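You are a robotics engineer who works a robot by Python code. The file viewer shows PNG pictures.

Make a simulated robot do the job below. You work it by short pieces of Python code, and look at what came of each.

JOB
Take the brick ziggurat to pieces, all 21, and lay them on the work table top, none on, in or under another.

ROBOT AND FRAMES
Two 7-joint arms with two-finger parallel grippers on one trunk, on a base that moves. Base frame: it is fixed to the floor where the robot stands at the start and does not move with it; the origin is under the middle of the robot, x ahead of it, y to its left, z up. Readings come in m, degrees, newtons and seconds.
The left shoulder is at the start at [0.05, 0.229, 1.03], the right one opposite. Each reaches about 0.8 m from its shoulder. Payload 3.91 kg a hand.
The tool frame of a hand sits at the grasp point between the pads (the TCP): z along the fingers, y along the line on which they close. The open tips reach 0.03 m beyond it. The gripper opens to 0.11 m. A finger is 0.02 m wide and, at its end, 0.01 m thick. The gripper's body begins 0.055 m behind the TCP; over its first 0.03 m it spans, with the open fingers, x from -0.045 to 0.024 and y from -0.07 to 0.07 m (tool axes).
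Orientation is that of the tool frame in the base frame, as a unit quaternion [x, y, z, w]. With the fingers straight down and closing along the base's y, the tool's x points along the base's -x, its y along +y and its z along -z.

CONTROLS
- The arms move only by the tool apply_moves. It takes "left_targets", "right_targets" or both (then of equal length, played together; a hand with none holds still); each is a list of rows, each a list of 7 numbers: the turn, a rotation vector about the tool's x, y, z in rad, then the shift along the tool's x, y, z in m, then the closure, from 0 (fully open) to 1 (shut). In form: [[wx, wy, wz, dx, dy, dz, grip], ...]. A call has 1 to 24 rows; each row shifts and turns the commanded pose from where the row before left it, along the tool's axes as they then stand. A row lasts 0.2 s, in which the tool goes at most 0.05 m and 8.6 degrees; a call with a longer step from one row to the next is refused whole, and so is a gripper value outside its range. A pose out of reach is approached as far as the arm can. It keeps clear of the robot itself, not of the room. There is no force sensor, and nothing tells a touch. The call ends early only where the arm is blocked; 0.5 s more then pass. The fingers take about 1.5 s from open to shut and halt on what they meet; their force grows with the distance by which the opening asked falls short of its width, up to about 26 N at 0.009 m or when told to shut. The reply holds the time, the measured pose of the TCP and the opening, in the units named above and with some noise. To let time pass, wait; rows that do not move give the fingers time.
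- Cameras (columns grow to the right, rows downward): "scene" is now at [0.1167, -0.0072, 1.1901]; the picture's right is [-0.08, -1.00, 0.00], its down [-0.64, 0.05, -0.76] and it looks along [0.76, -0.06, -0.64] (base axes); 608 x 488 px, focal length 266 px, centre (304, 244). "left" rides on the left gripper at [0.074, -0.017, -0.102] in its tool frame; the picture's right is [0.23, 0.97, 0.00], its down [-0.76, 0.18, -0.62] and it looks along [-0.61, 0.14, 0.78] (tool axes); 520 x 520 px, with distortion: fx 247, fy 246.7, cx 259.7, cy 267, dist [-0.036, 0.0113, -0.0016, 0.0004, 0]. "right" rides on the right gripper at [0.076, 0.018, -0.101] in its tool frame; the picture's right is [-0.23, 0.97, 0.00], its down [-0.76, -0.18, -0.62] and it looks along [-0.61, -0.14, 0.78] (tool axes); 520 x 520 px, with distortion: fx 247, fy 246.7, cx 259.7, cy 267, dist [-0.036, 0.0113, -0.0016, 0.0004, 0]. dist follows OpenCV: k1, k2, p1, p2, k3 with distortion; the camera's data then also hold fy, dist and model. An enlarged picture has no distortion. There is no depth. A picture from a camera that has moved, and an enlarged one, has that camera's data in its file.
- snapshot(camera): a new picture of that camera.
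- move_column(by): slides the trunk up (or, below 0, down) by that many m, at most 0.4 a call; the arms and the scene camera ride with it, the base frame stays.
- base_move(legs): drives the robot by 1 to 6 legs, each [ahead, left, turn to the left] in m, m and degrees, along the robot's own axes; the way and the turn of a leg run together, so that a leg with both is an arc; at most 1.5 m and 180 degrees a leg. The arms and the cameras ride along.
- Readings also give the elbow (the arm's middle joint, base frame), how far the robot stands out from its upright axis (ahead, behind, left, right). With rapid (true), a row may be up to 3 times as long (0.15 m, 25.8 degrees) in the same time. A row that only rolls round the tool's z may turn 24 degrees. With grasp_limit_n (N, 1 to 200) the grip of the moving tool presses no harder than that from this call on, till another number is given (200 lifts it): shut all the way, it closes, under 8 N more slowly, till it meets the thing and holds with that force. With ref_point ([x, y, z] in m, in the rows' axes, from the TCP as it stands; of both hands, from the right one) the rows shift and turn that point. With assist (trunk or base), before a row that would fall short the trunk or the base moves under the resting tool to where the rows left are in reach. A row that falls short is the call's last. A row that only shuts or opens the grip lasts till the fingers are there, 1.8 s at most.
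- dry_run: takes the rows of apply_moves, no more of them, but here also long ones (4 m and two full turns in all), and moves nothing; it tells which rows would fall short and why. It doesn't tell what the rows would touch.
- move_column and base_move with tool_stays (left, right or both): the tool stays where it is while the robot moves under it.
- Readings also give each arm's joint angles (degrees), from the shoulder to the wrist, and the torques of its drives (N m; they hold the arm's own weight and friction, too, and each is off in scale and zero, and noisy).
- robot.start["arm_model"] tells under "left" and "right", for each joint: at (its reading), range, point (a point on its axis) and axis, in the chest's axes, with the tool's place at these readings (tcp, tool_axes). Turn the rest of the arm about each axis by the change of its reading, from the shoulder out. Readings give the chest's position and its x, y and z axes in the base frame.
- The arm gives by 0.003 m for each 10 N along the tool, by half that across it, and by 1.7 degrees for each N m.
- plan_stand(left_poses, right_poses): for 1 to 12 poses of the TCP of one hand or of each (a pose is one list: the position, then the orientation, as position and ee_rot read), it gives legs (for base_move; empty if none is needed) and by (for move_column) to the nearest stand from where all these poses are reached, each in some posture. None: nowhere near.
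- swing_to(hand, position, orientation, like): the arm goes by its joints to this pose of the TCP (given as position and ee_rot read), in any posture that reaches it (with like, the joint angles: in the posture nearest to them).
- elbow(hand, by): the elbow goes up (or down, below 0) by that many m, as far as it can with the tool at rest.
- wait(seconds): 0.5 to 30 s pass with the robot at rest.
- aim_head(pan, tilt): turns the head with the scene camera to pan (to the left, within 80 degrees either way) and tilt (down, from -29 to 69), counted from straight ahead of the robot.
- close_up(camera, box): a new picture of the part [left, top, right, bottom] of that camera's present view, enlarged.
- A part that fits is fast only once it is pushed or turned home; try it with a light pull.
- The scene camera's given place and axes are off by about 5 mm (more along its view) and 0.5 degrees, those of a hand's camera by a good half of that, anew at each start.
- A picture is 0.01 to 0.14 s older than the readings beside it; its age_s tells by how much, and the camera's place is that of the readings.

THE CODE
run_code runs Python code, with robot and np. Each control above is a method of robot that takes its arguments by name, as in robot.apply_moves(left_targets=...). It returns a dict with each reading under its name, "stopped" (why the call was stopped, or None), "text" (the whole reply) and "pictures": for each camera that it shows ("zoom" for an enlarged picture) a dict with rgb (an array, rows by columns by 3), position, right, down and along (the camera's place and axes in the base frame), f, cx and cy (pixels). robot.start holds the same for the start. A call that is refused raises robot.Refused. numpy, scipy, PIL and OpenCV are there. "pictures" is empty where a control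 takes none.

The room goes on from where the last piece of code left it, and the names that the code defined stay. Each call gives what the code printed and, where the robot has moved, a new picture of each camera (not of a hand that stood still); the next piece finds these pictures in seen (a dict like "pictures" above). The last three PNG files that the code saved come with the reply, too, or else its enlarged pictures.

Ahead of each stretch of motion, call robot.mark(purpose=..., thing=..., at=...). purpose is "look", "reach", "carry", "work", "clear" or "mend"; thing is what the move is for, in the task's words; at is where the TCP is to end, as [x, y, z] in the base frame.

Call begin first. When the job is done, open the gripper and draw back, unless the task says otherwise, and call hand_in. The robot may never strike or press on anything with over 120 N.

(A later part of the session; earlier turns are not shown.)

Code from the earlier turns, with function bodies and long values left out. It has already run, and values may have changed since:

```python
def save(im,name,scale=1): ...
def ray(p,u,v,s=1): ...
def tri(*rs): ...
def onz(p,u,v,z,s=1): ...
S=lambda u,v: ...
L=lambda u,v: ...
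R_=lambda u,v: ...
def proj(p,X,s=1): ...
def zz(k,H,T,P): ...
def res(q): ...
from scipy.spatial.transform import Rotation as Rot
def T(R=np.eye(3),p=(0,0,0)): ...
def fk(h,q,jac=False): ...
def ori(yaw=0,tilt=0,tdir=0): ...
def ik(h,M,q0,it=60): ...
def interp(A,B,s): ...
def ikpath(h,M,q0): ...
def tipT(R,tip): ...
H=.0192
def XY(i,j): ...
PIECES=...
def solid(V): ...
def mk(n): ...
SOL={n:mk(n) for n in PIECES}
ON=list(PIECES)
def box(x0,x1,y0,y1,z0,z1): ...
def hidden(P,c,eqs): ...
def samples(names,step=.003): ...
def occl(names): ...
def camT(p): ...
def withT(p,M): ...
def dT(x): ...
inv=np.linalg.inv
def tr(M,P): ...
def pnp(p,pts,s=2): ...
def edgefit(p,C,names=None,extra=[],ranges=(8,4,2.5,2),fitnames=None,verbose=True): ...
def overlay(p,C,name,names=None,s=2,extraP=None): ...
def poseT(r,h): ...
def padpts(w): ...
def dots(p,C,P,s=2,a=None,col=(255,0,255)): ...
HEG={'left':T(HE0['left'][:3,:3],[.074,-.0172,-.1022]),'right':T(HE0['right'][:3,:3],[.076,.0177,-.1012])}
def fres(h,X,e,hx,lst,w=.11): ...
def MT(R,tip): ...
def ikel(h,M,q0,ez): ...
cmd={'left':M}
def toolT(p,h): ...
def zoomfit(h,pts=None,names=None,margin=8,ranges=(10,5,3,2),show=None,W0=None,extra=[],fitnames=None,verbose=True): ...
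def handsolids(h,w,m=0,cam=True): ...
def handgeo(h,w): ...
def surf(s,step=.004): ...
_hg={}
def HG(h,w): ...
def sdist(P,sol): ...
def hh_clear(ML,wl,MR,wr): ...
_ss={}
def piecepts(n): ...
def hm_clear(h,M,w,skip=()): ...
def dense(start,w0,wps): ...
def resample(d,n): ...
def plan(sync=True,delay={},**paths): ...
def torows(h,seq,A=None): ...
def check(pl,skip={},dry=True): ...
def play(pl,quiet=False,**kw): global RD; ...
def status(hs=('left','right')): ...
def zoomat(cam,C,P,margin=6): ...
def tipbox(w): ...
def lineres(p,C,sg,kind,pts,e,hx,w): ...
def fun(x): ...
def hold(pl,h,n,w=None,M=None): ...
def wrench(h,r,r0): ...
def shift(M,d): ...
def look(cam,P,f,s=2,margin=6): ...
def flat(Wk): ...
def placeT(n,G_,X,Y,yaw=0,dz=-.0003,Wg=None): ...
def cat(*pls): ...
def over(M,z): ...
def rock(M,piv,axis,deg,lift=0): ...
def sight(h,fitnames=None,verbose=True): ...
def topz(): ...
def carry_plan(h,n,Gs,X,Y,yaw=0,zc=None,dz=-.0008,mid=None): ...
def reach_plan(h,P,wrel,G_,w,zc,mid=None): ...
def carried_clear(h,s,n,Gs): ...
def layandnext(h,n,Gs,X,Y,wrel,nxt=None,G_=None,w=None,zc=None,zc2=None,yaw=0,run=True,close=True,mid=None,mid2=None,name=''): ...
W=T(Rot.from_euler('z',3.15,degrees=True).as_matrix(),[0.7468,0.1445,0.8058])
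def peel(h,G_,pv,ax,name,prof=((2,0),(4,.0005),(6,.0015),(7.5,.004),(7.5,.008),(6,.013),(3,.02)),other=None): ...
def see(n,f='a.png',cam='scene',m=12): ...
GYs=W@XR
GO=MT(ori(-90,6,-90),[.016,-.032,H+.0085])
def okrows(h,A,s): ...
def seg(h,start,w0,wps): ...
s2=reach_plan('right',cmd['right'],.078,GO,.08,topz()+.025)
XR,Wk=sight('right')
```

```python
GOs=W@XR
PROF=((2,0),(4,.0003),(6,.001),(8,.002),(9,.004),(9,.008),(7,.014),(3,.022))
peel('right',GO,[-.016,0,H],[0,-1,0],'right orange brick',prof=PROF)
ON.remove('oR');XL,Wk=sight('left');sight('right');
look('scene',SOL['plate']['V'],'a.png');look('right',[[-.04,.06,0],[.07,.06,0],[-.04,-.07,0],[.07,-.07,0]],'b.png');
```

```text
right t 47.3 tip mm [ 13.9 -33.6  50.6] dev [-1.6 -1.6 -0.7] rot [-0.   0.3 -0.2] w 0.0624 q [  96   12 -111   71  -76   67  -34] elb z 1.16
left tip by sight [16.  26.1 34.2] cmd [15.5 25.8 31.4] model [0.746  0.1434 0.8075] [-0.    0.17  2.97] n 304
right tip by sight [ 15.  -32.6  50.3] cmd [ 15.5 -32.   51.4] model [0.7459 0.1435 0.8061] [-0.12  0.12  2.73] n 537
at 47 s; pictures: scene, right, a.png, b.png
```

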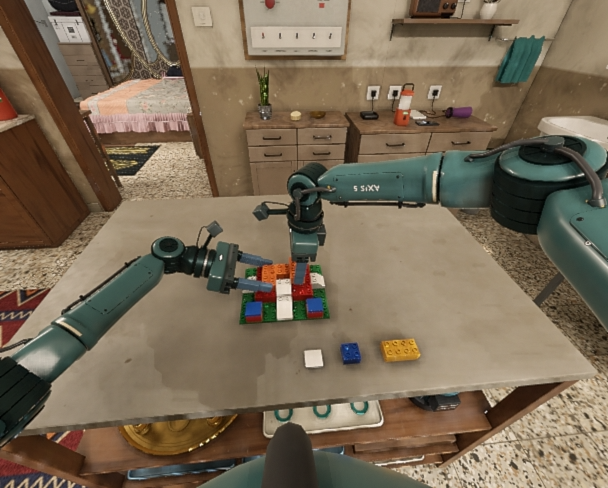

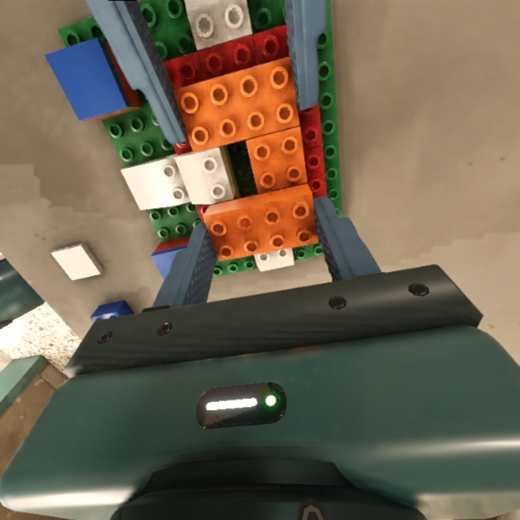

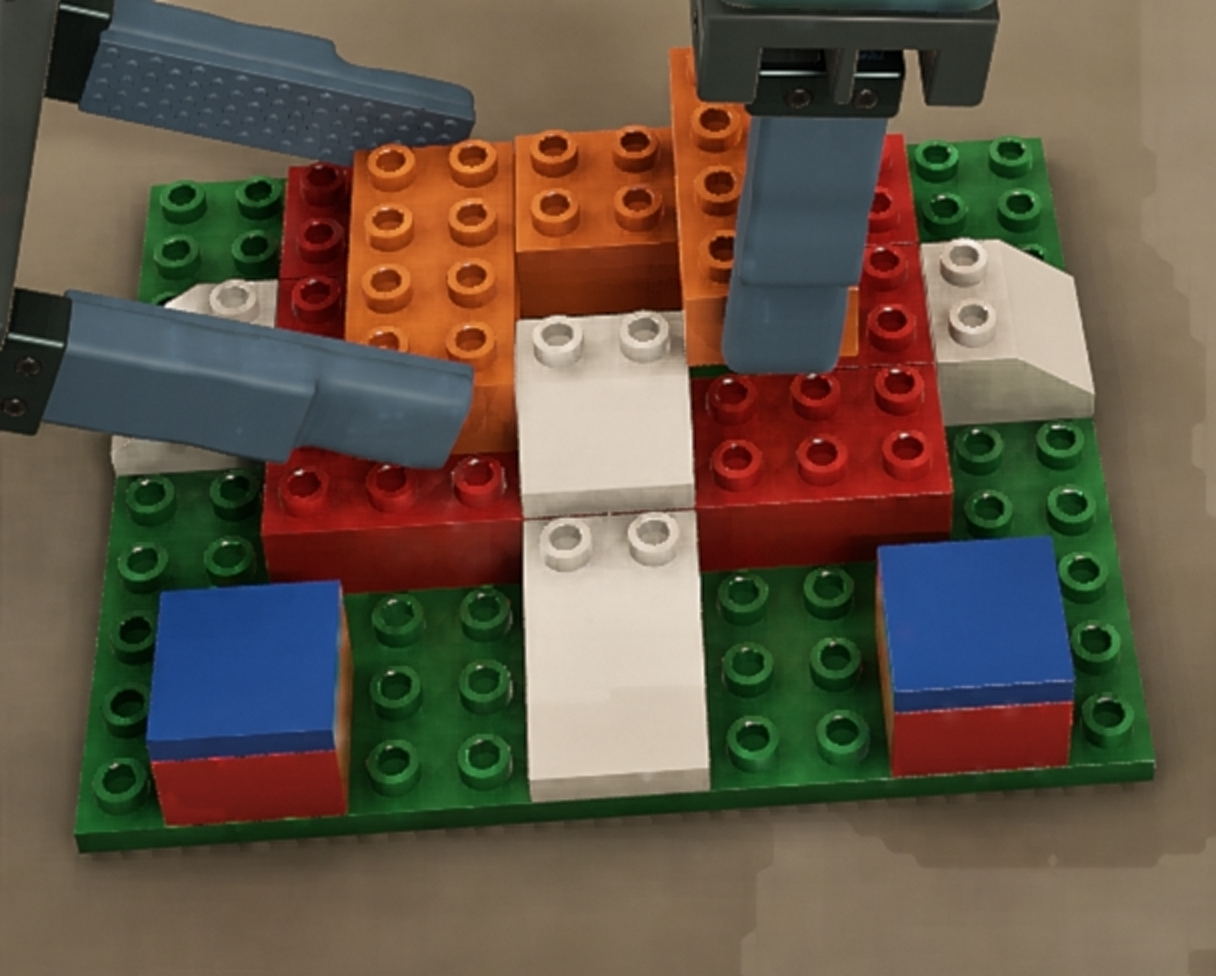

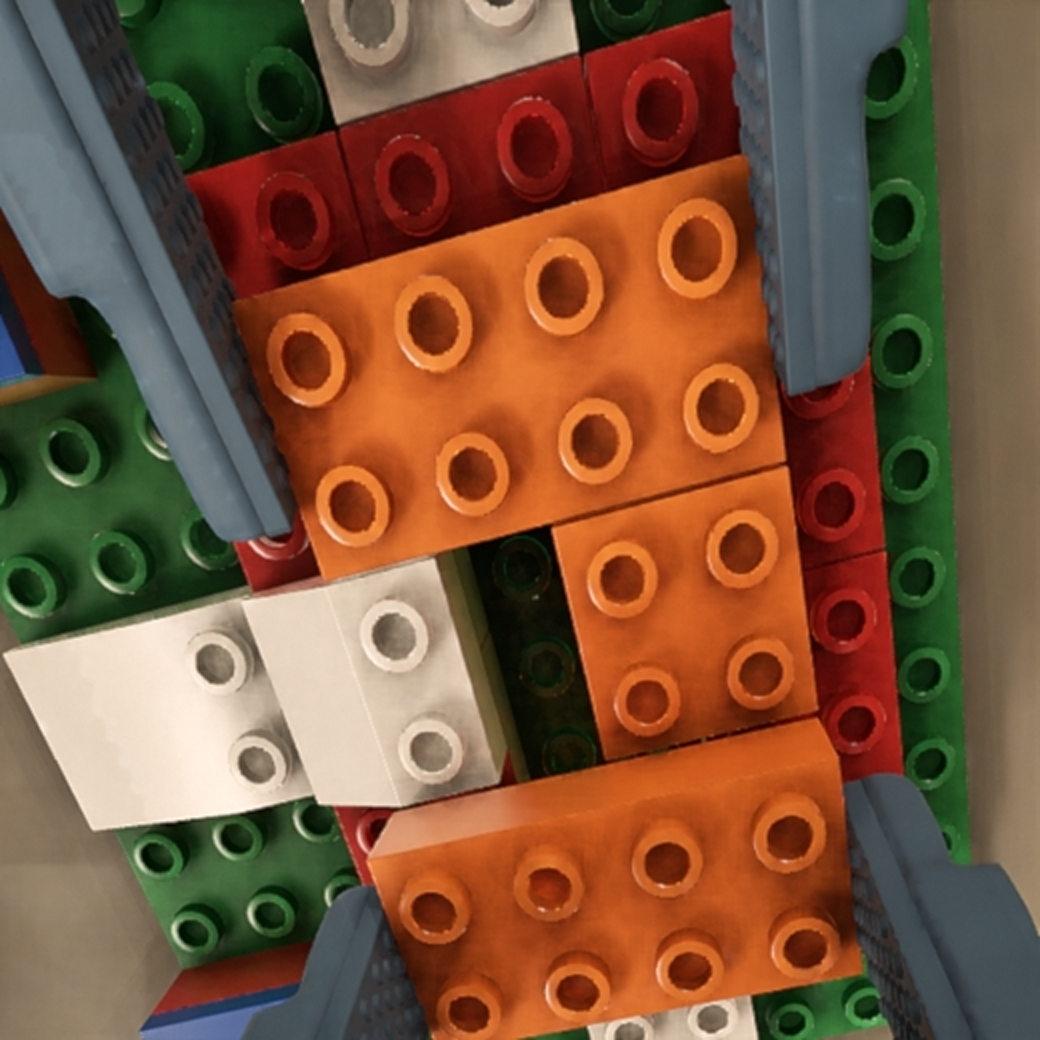

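```python
for n,v in (('rML',(2,4,5,7,0,H,None)),('rMR',(8,10,5,7,0,H,None))): PIECES[n]=v;SOL[n]=mk(n);_ss.pop(n,None)
a=robot.close_up(camera='scene',box=[245,165,365,295])['pictures']['zoom']
z,CS,_=zoomfit('scene');XR,_=sight('right')
Cs=inv(XR)@CS
P=np.vstack([surf(box(-.045,.024,-.07,.07,-.085,-.055),.004)])
im=dots(a,Cs,P);im=dots(a,Cs,np.array([[-.045,y,zz_] for y in(0,) for zz_ in np.arange(-.2,-.05,.01)]),a=im,col=(0,255,0));save(im,'a.png')
```

```text
edges 725 of 789 med 0.35
scene model at [0.747  0.1442 0.8054] [ 0.03 -0.2   2.83]
right tip by sight [ 15.  -32.6  50.3] cmd [ 15.5 -32.   51.4] model [0.7459 0.1435 0.8061] [-0.1   0.16  2.73] n 549
at 47 s; pictures: a.png
```

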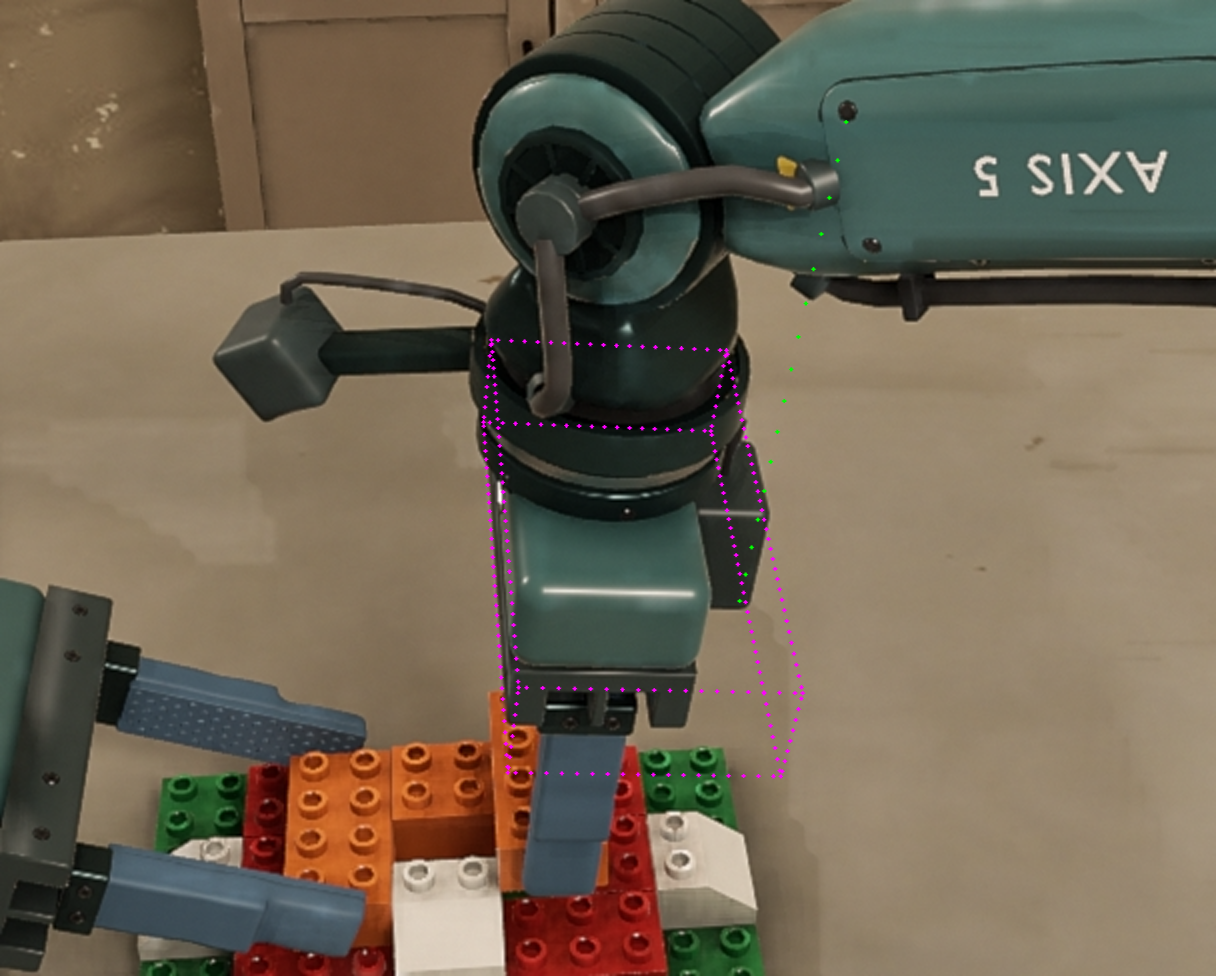

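```python
def handgeo(h,w):
    o=[]
    for sg in(-1,1):
        for (t,z0,z1,hx) in ((.0105,0,.03,.01),(.015,-.045,.001,.0105),(.016,-.056,-.044,.014)):
            a,b=sorted([sg*w/2,sg*(w/2+t)]);o.append(box(-hx,hx,a,b,z0,z1))
    o+=[box(-.025,.025,-.071,.071,-.108,-.055),box(-.046,0,-.03,.03,-.11,-.065),box(-.043,.043,-.043,.043,-.24,-.108)]
    c=box(-.022,.022,-.018,.018,-.036,.001);o.append(solid(tr(HEG[h],c['V'])))
    return o
_hg.clear()
GOs=W@inv(W)@GOs
Wold=W.copy()
def setW(x,y,yaw):
    global W
    W=T(Rot.from_euler('z',yaw,degrees=True).as_matrix(),[x,y,0.8058])
GOm=inv(W)@GOs;setW(.7465,.144,2.9);GOs=W@GOm
GS=MT(ori(-90,6,-90),[.016,-.078,.0085])
layandnext('right','oR',GOs,.05,-.24,.078,'right white slope',GS,.048,name='right orange brick',zc2=.05)
XR,Wk=sight('right');XL,_=sight('left');see('sR')
```

```text
rows 9 hand-hand (np.float64(0.044), 0)
right clear 0.0058 table row 8
carried clear (np.float64(0.0134), 'sU', 0)
rows 9 hand-hand (np.float64(0.0676), 8)
right clear 0.0029 plate row 8
every row is in reach
right t 49.6 tip mm [  48.9 -240.8    1.5] dev [-2.1 -0.6  0.9] rot [-0.2 -0.  -0.1] w 0.0775 q [  91   32 -113   65  -74   67  -62] elb z 1.12
right t 52.5 tip mm [ 15.9 -80.1   9. ] dev [-0.1 -2.1  0.5] rot [-0.3  0.1  0.2] w 0.0303 q [  92   17 -112   70  -76   66  -40] elb z 1.13
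right tip by sight [ 16.  -79.9   8.8] cmd [ 16.  -78.    8.5] model [0.7464 0.1439 0.8065] [0.31 0.19 2.88] n 571
left tip by sight [16.  26.2 34.3] cmd [15.7 26.4 31.4] model [0.7458 0.1431 0.8075] [-0.14  0.11  2.83] n 369
at 53 s; pictures: scene, right, a.png
```

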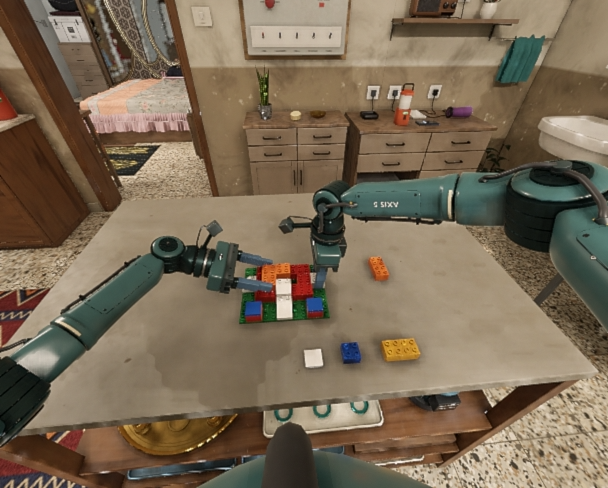

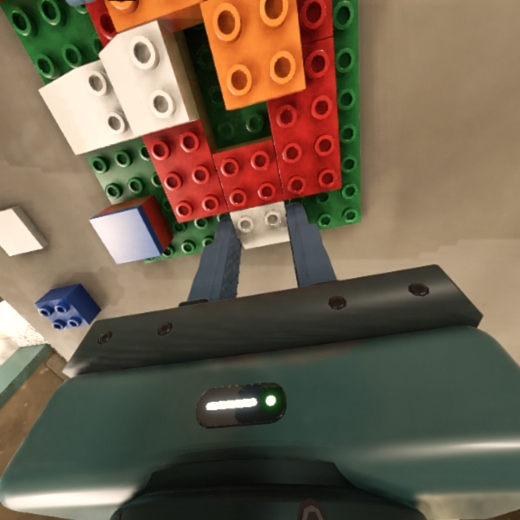

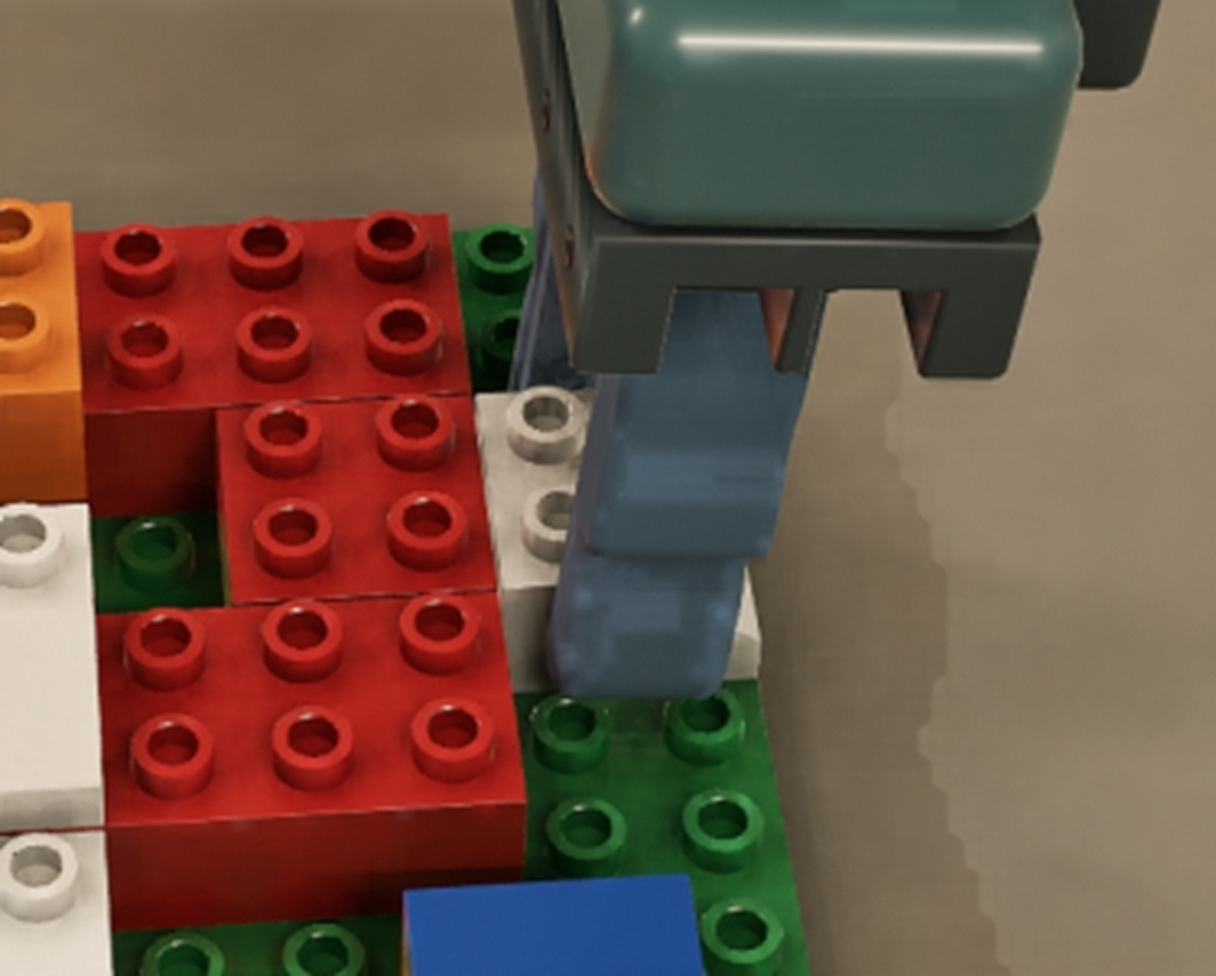

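```python
Gs=W@XR
PROF2=((2.5,0),(5,.0003),(7.5,.001),(10,.002),(11,.0045),(10,.009),(7,.016),(3,.024))
peel('right',GS,[0,0,0],[0,-1,0],'right white slope',prof=PROF2)
ON.remove('sR');XL,Wk=sight('left');sight('right');
look('scene',SOL['plate']['V'],'a.png');
```

```text
right t 54.7 tip mm [ 14.2 -77.6  33.2] dev [-1.4  0.4 -0.1] rot [-0.2  0.1 -0.1] w 0.0303 q [  95   19 -112   76  -78   65  -36] elb z 1.15
left tip by sight [16.  26.3 34.3] cmd [15.7 26.4 31.4] model [0.7458 0.143  0.8073] [-0.14  0.15  2.68] n 398
right tip by sight [ 15.5 -77.2  32.6] cmd [ 15.5 -78.   33.3] model [0.7454 0.1436 0.8066] [0.05 0.28 2.66] n 594
at 55 s; pictures: scene, right, a.png
```

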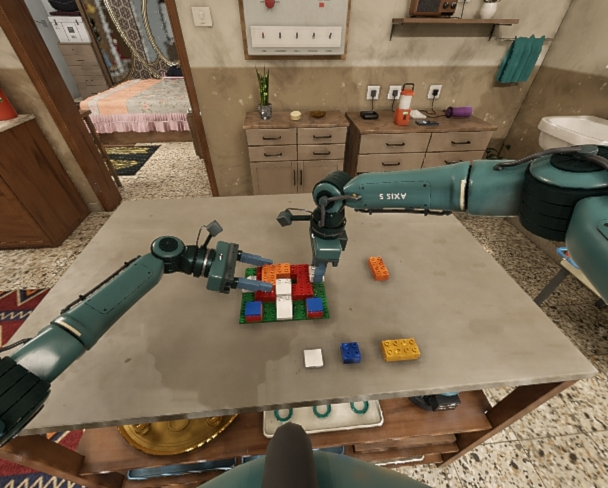

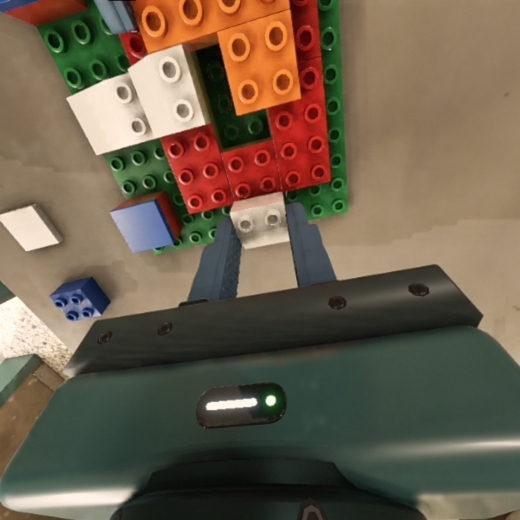

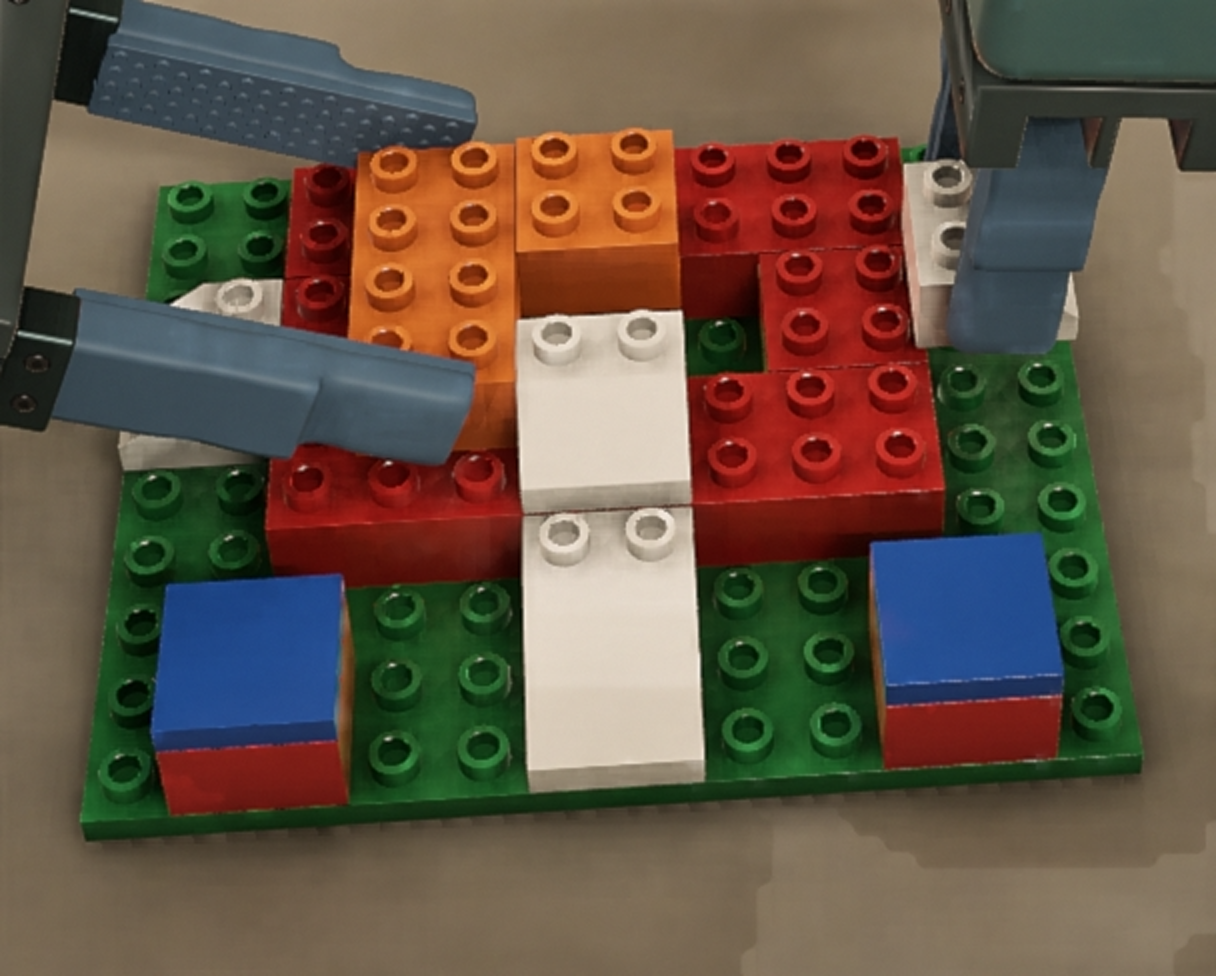

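```python
Gm=inv(W)@Gs;setW(.7457,.1436,2.68);Gs=W@Gm
for ln_ in (10,14,18,22):
    G_=MT(ori(-90,ln_,-90),[.032,-.001,H+.0075+.01*np.sin(np.radians(ln_))]);print(ln_,hh_clear(cmd['left'],.063,G_,.0375),hh_clear(cmd['left'],.063,shift(G_,[0,0,.02]),.0375),hm_clear('right',G_,.0375))
```

```text
10 0.01399974462850797 0.012739706644418895 (np.float64(0.0025999999999999114), 'oM')
14 0.014782653456538578 0.013852792739053515 (np.float64(0.002599999999999908), 'oM')
18 0.015629662265667574 0.016055677979189095 (np.float64(0.0025999999999999114), 'oM')
22 0.01650880600438486 0.018015793575528807 (np.float64(0.002387629008420572), 'rBR')
at 55 s; pictures: none, as the robot has not moved
```

```python
GM=MT(ori(-90,14,-90),[.032,-.001,H+.010])
layandnext('right','sR',Gs,-.035,-.24,.046,'middle orange brick',shift(GM,[0,0,.019]),.0375,name='right white slope',zc2=.07,close=False)
XR,Wk=sight('right');XL,_=sight('left');see('oM')
```

```text
rows 8 hand-hand (np.float64(0.081), 0)
right clear 0.007 table row 7
carried clear (np.float64(0.0117), 'rMR', 0)
rows 10 hand-hand (np.float64(0.0132), 9)
right clear 0.0058 sU row 9
every row is in reach
right t 56.9 tip mm [ -33.8 -238.8    3.9] dev [-1.6  0.5  2.3] rot [0.1 0.1 0.2] w 0.0457 q [  98   44 -119   92  -80   62  -48] elb z 1.15
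right t 59.4 tip mm [30.  -1.9 49.6] dev [-2.  -0.9  1.4] rot [-0.2  0.   0.1] w 0.0371 q [  92   10 -107   62  -70   66  -42] elb z 1.14
right tip by sight [29.6 -2.3 48.3] cmd [32.  -1.  48.2] model [0.7458 0.1441 0.8072] [0.11 0.23 2.47] n 480
left tip by sight [16.  26.2 34.2] cmd [16.4 26.8 31.4] model [0.7457 0.1431 0.8074] [-0.11  0.13  2.71] n 324
at 59 s; pictures: scene, right, a.png
```

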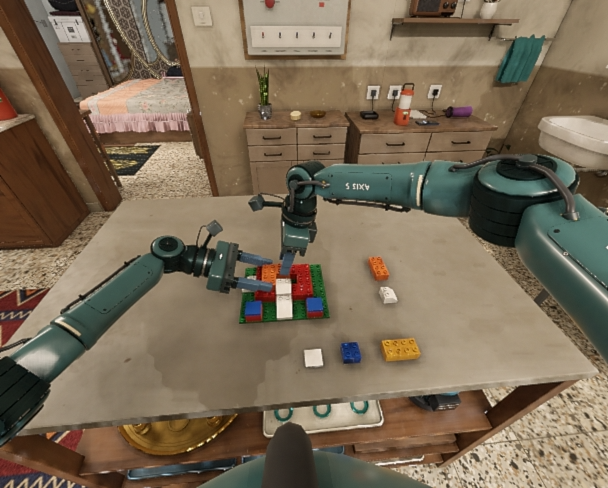

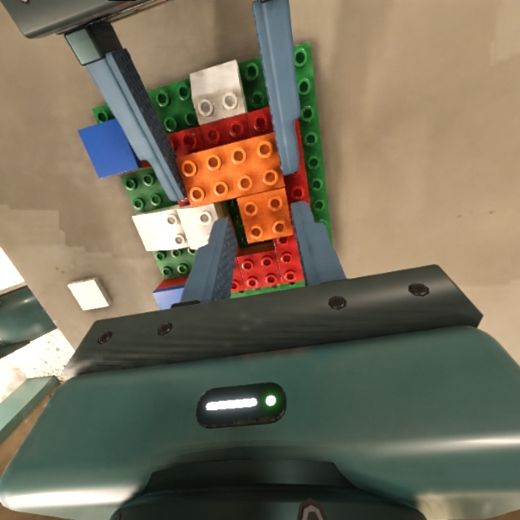

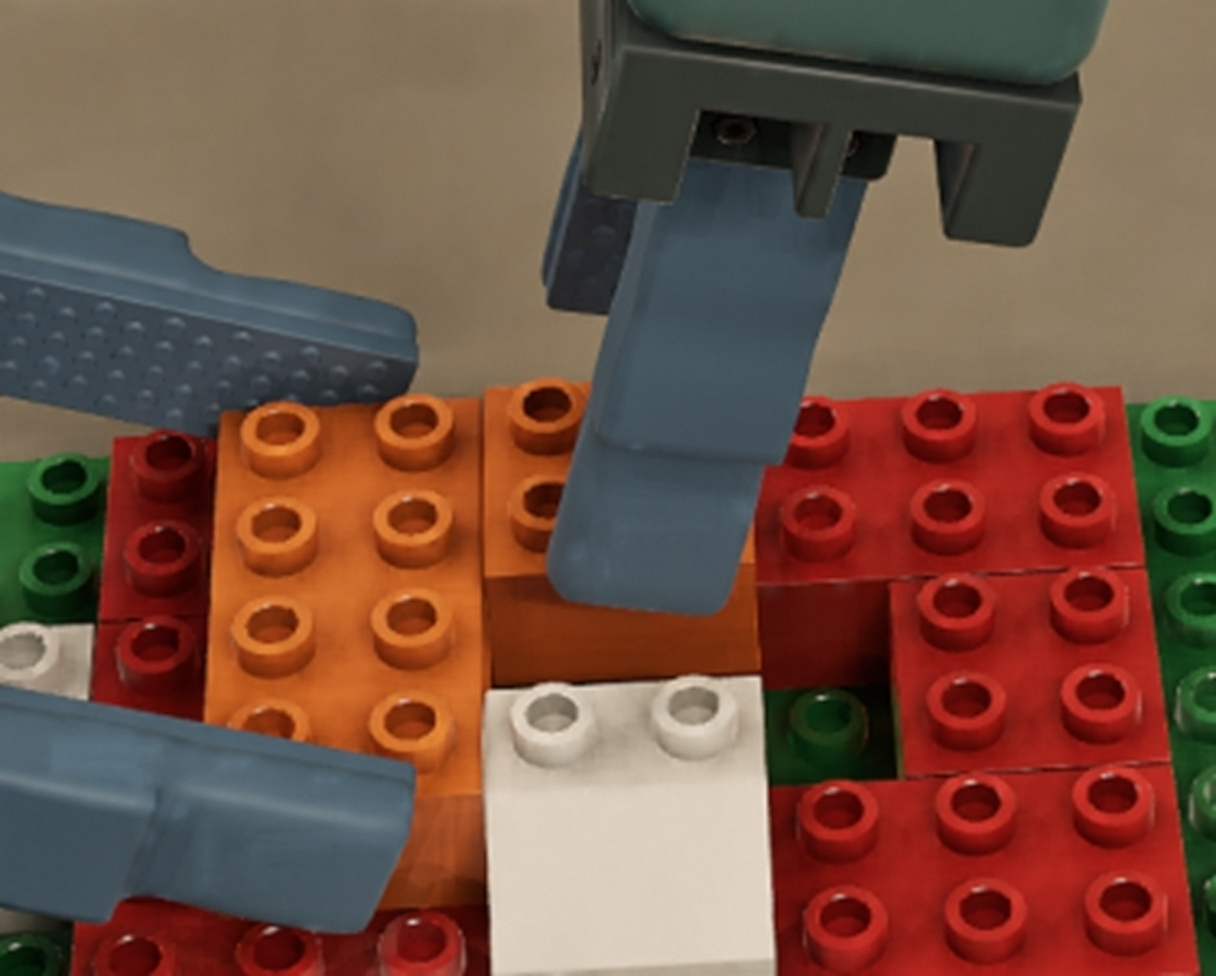

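```python
cmd['right']=shift(cmd['right'],[-.0013,-.0005,0])
GM=shift(GM,[.0008,.001,0])
s=seg('right',cmd['right'],.0375,[(shift(GM,[0,0,.013]),.0375,.03,.002),(GM,.0375,.03)])
robot.mark(purpose="reach",thing='middle orange brick',at=GM[:3,3].tolist())
play({'right':s+[(GM,0)]});XR,Wk=sight('right');see('oM')
```

```text
right t 61.0 tip mm [33.4 -1.5 29.1] dev [ 0.6 -1.5 -0.1] rot [-0.2  0.1  0.2] w 0.0305 q [  90    9 -108   60  -71   65  -43] elb z 1.12
right tip by sight [32.  -1.8 28.3] cmd [32.8  0.  29.2] model [0.747  0.144  0.8068] [0.15 0.34 2.62] n 456
at 61 s; pictures: scene, right, a.png
```

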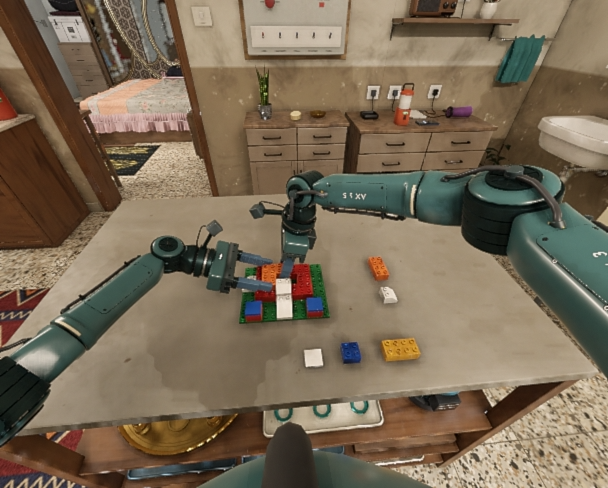

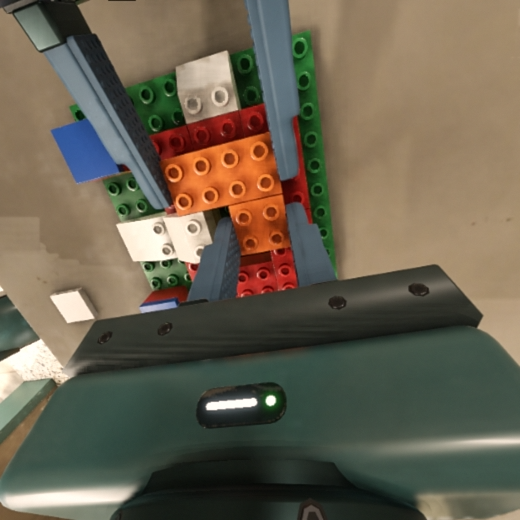

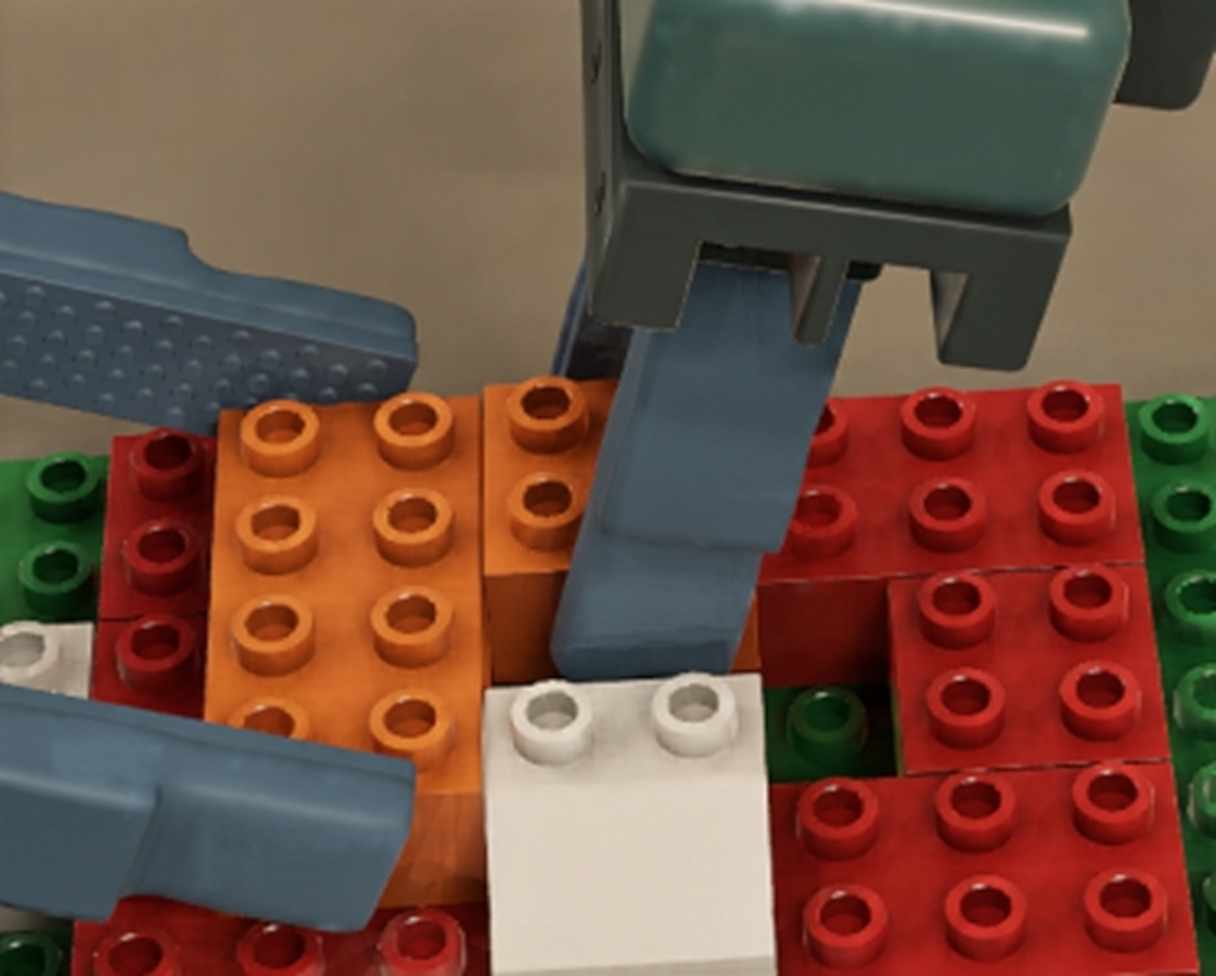

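```python
Gs=W@XR
peel('right',shift(GM,[0,-.001,0]),[.048,0,H],[0,1,0],'middle orange brick',prof=((1.5,.0015),(3,.004),(3,.008),(2,.015),(1,.026)))
ON.remove('oM');XL,Wk=sight('left');sight('right');
look('scene',SOL['plate']['V'],'a.png');
```

```text
right t 62.4 tip mm [32.6 -1.2 54. ] dev [-0.3 -0.2 -1.5] rot [-0.2 -0.  -0.2] w 0.0307 q [  92    9 -106   60  -70   68  -43] elb z 1.13
left tip by sight [16.  26.3 34.4] cmd [16.4 26.8 31.4] model [0.7461 0.1426 0.8073] [-0.24  0.11  2.71] n 314
right tip by sight [31.8 -1.1 54.2] cmd [33.  -1.  55.5] model [0.7462 0.1436 0.8057] [0.01 0.33 2.58] n 461
at 62 s; pictures: scene, right, a.png
```

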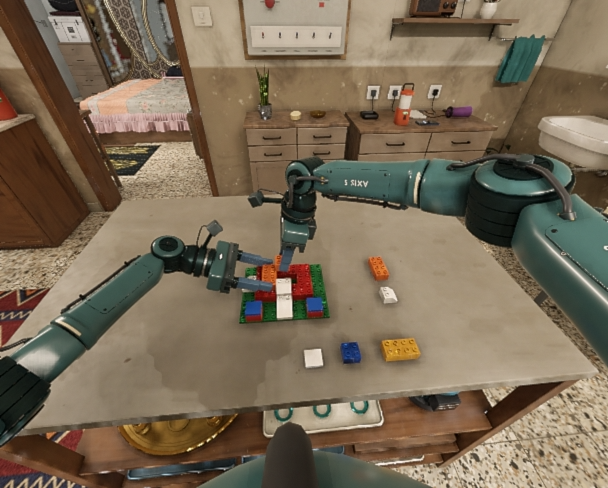

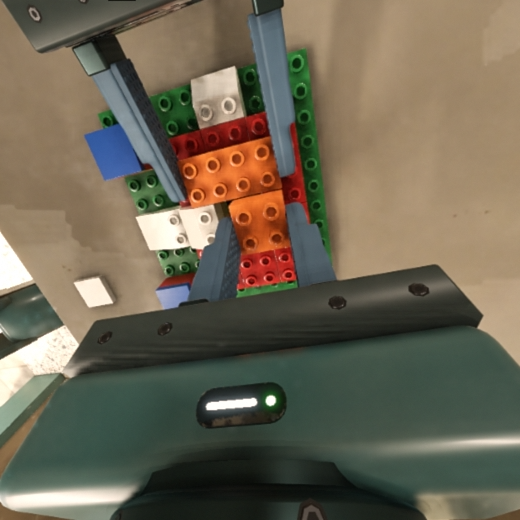

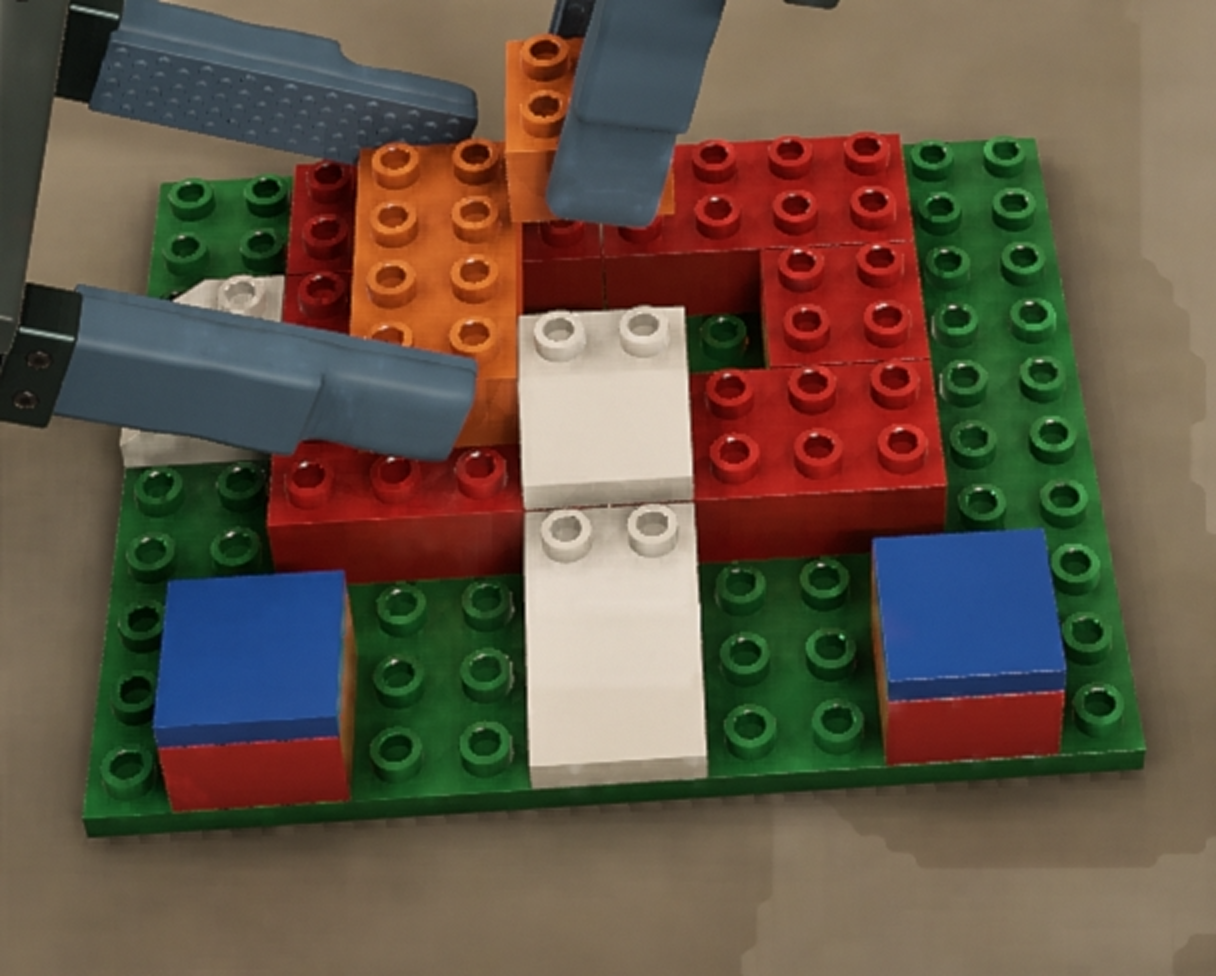

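```python
Gm=inv(W)@Gs;setW(.7462,.1436,2.66);Gs=W@Gm
G=MT(ori(0),[.0165,-.0475,.008])
G_RMR=G;G=.0001
layandnext('right','oM',Gs,-.10,-.24,.046,'small right red brick',G_RMR,.046,name='middle orange brick',zc2=.06)
XR,Wk=sight('right');XL,_=sight('left')
```

```text
rows 10 hand-hand (np.float64(0.0302), 0)
right clear 0.0058 table row 9
carried clear (np.float64(0.0131), 'sU', 0)
rows 18 hand-hand (np.float64(0.025), 15)
right clear 0.0035 plate row 17
every row is in reach
right t 65.3 tip mm [ -99.1 -239.6    3.4] dev [-1.5  2.3  1.5] rot [-0.1  0.1 -0.3] w 0.0454 q [  96   58 -118  107  -83   58  -46] elb z 1.14
right t 70.0 tip mm [ 17.5 -48.8   9.8] dev [ 1.  -1.3  1.8] rot [-0.  -0.  -0.1] w 0.0305 q [  90   10 -109   65  -81   73 -126] elb z 1.12
right tip by sight [ 16.6 -48.1   9.1] cmd [ 16.5 -47.5   8. ] model [0.7471 0.143  0.8066] [0.1  0.07 2.65] n 505
left tip by sight [16.  26.2 34.2] cmd [15.9 26.8 31.4] model [0.7461 0.1428 0.8075] [-0.09  0.12  2.81] n 379
at 70 s; pictures: scene, right, 243_zoom.png, 245_zoom.png
```

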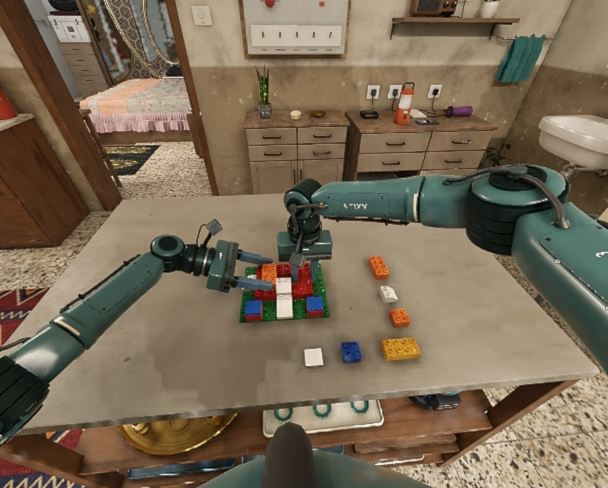

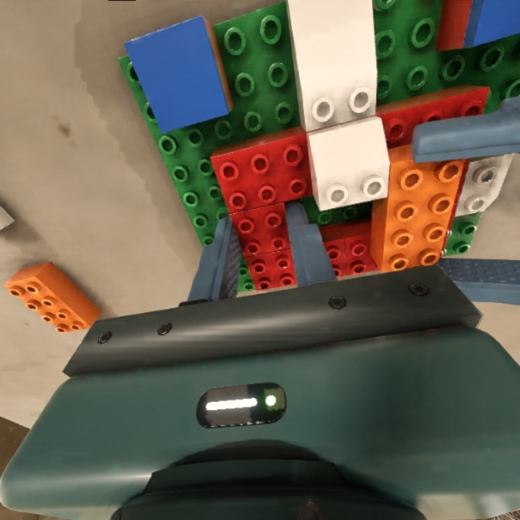

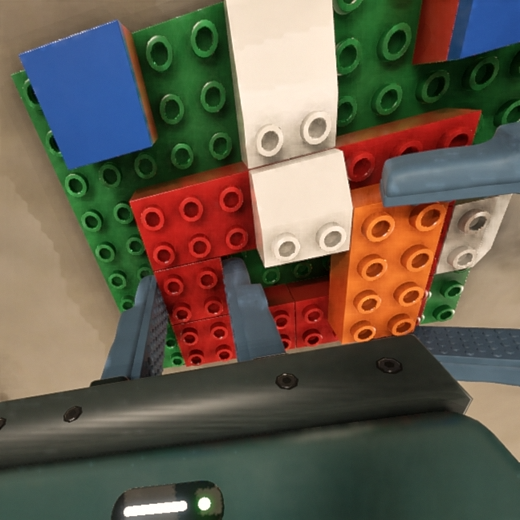

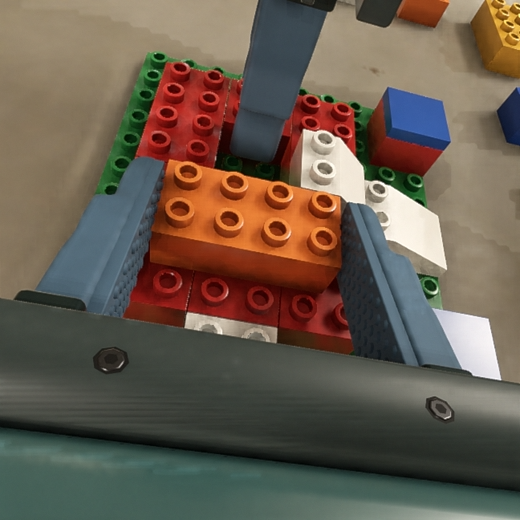

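```python
Gs=W@XR
PROF2=((2.5,0),(5,.0003),(7.5,.001),(10,.002),(11,.0045),(10,.009),(7,.017),(3,.028))
peel('right',G_RMR,[0,-.064,0],[1,0,0],'small right red brick',prof=PROF2)
ON.remove('rMR');XL,Wk=sight('left');sight('right');
look('scene',SOL['plate']['V'],'a.png');
```

```text
right t 72.2 tip mm [ 17.8 -48.2  37.3] dev [ 1.3 -0.3  0.5] rot [ 0.1  0.2 -0.1] w 0.0305 q [  92   12 -106   67  -80   74 -126] elb z 1.13
left tip by sight [16.  26.2 34.2] cmd [15.9 26.8 31.4] model [0.7462 0.143  0.8075] [-0.07  0.13  2.88] n 347
right tip by sight [ 17.4 -48.   37.6] cmd [ 16.5 -47.9  36.9] model [0.7463 0.1434 0.8057] [0.11 0.18 2.76] n 580
at 72 s; pictures: scene, right, a.png
```

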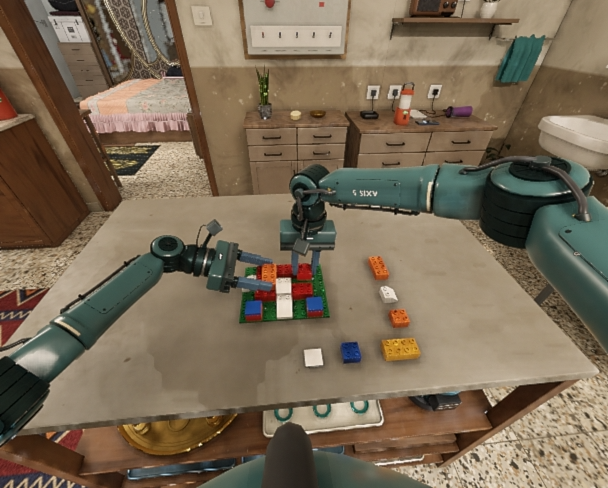

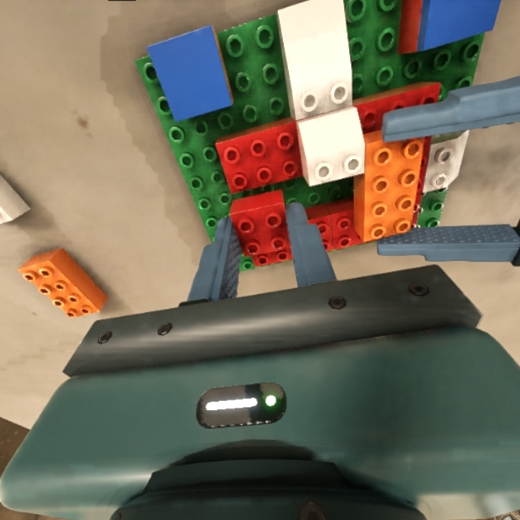

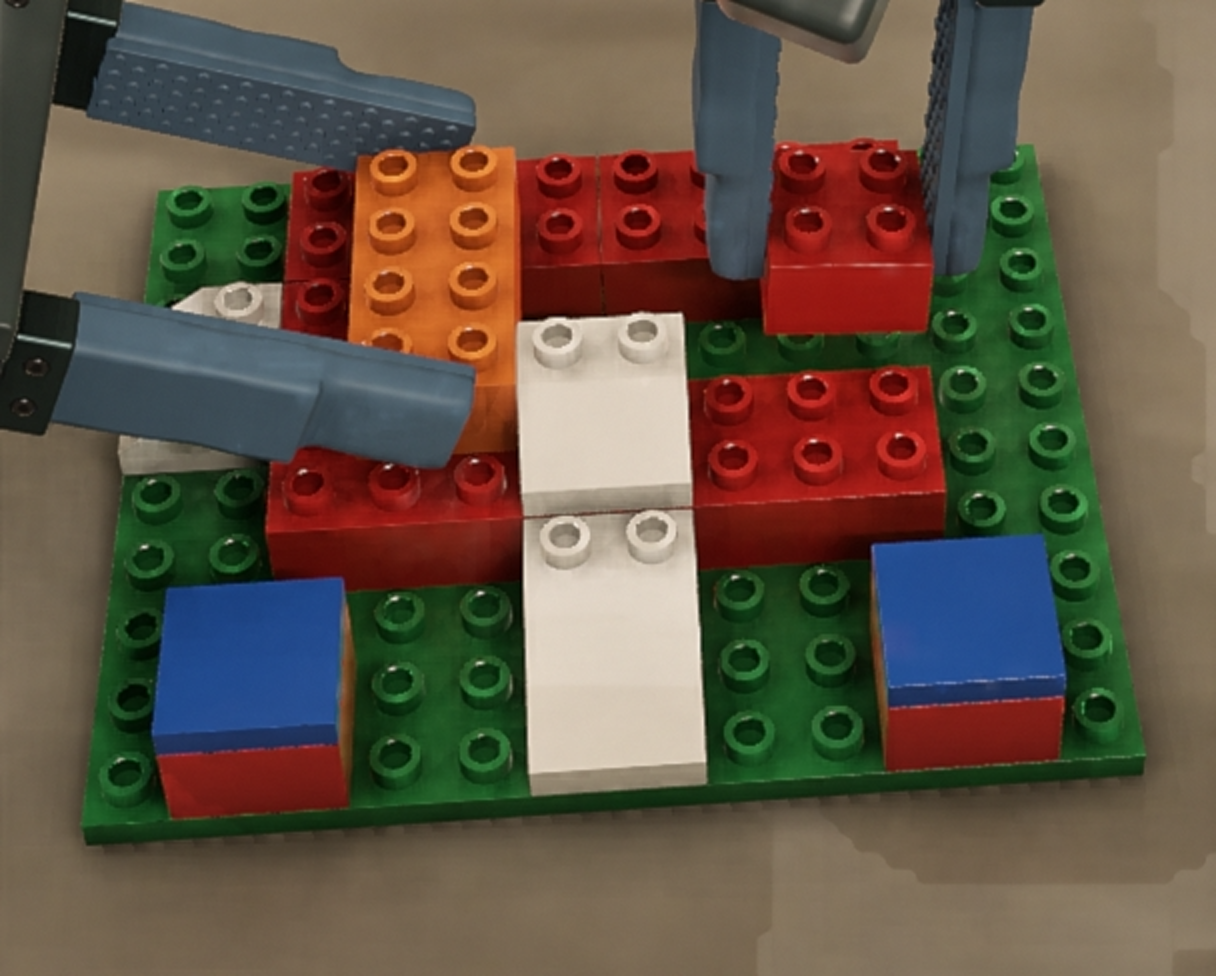

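```python
Gm=inv(W)@Gs;setW(.7463,.1434,2.76);Gs=W@Gm
GF=MT(ori(0),[-.051,0,.0075])
layandnext('right','rMR',Gs,-.10,-.165,.046,'long white slope',GF,.046,name='small right red brick',zc2=.05)
XR,Wk=sight('right');XL,_=sight('left')
```

```text
rows 8 hand-hand (np.float64(0.0424), 0)
right clear 0.0082 table row 7
carried clear (np.float64(0.0136), 'rBR', 0)
rows 9 hand-hand (np.float64(0.0103), 6)
right clear 0.003 plate row 8
every row is in reach
right t 74.3 tip mm [ -97.4 -164.5    2.6] dev [1.1 0.4 0.7] rot [-0.1 -0.   0.1] w 0.0456 q [  96   38 -115  106  -92   68 -113] elb z 1.14
right t 77.2 tip mm [-49.   -1.1   8.1] dev [ 2.  -1.1  0.6] rot [ 0.  -0.   0.1] w 0.0305 q [  93    8 -110   79  -83   71 -111] elb z 1.13
right tip by sight [-49.9   0.    8.3] cmd [-51.    0.    7.5] model [0.7472 0.1423 0.8053] [-0.15  0.41  2.76] n 470
left tip by sight [16.  26.2 34.3] cmd [15.9 27.  31.4] model [0.7463 0.1425 0.8073] [-0.13  0.03  2.95] n 294
at 77 s; pictures: scene, right, 263_zoom.png, 265_zoom.png
```

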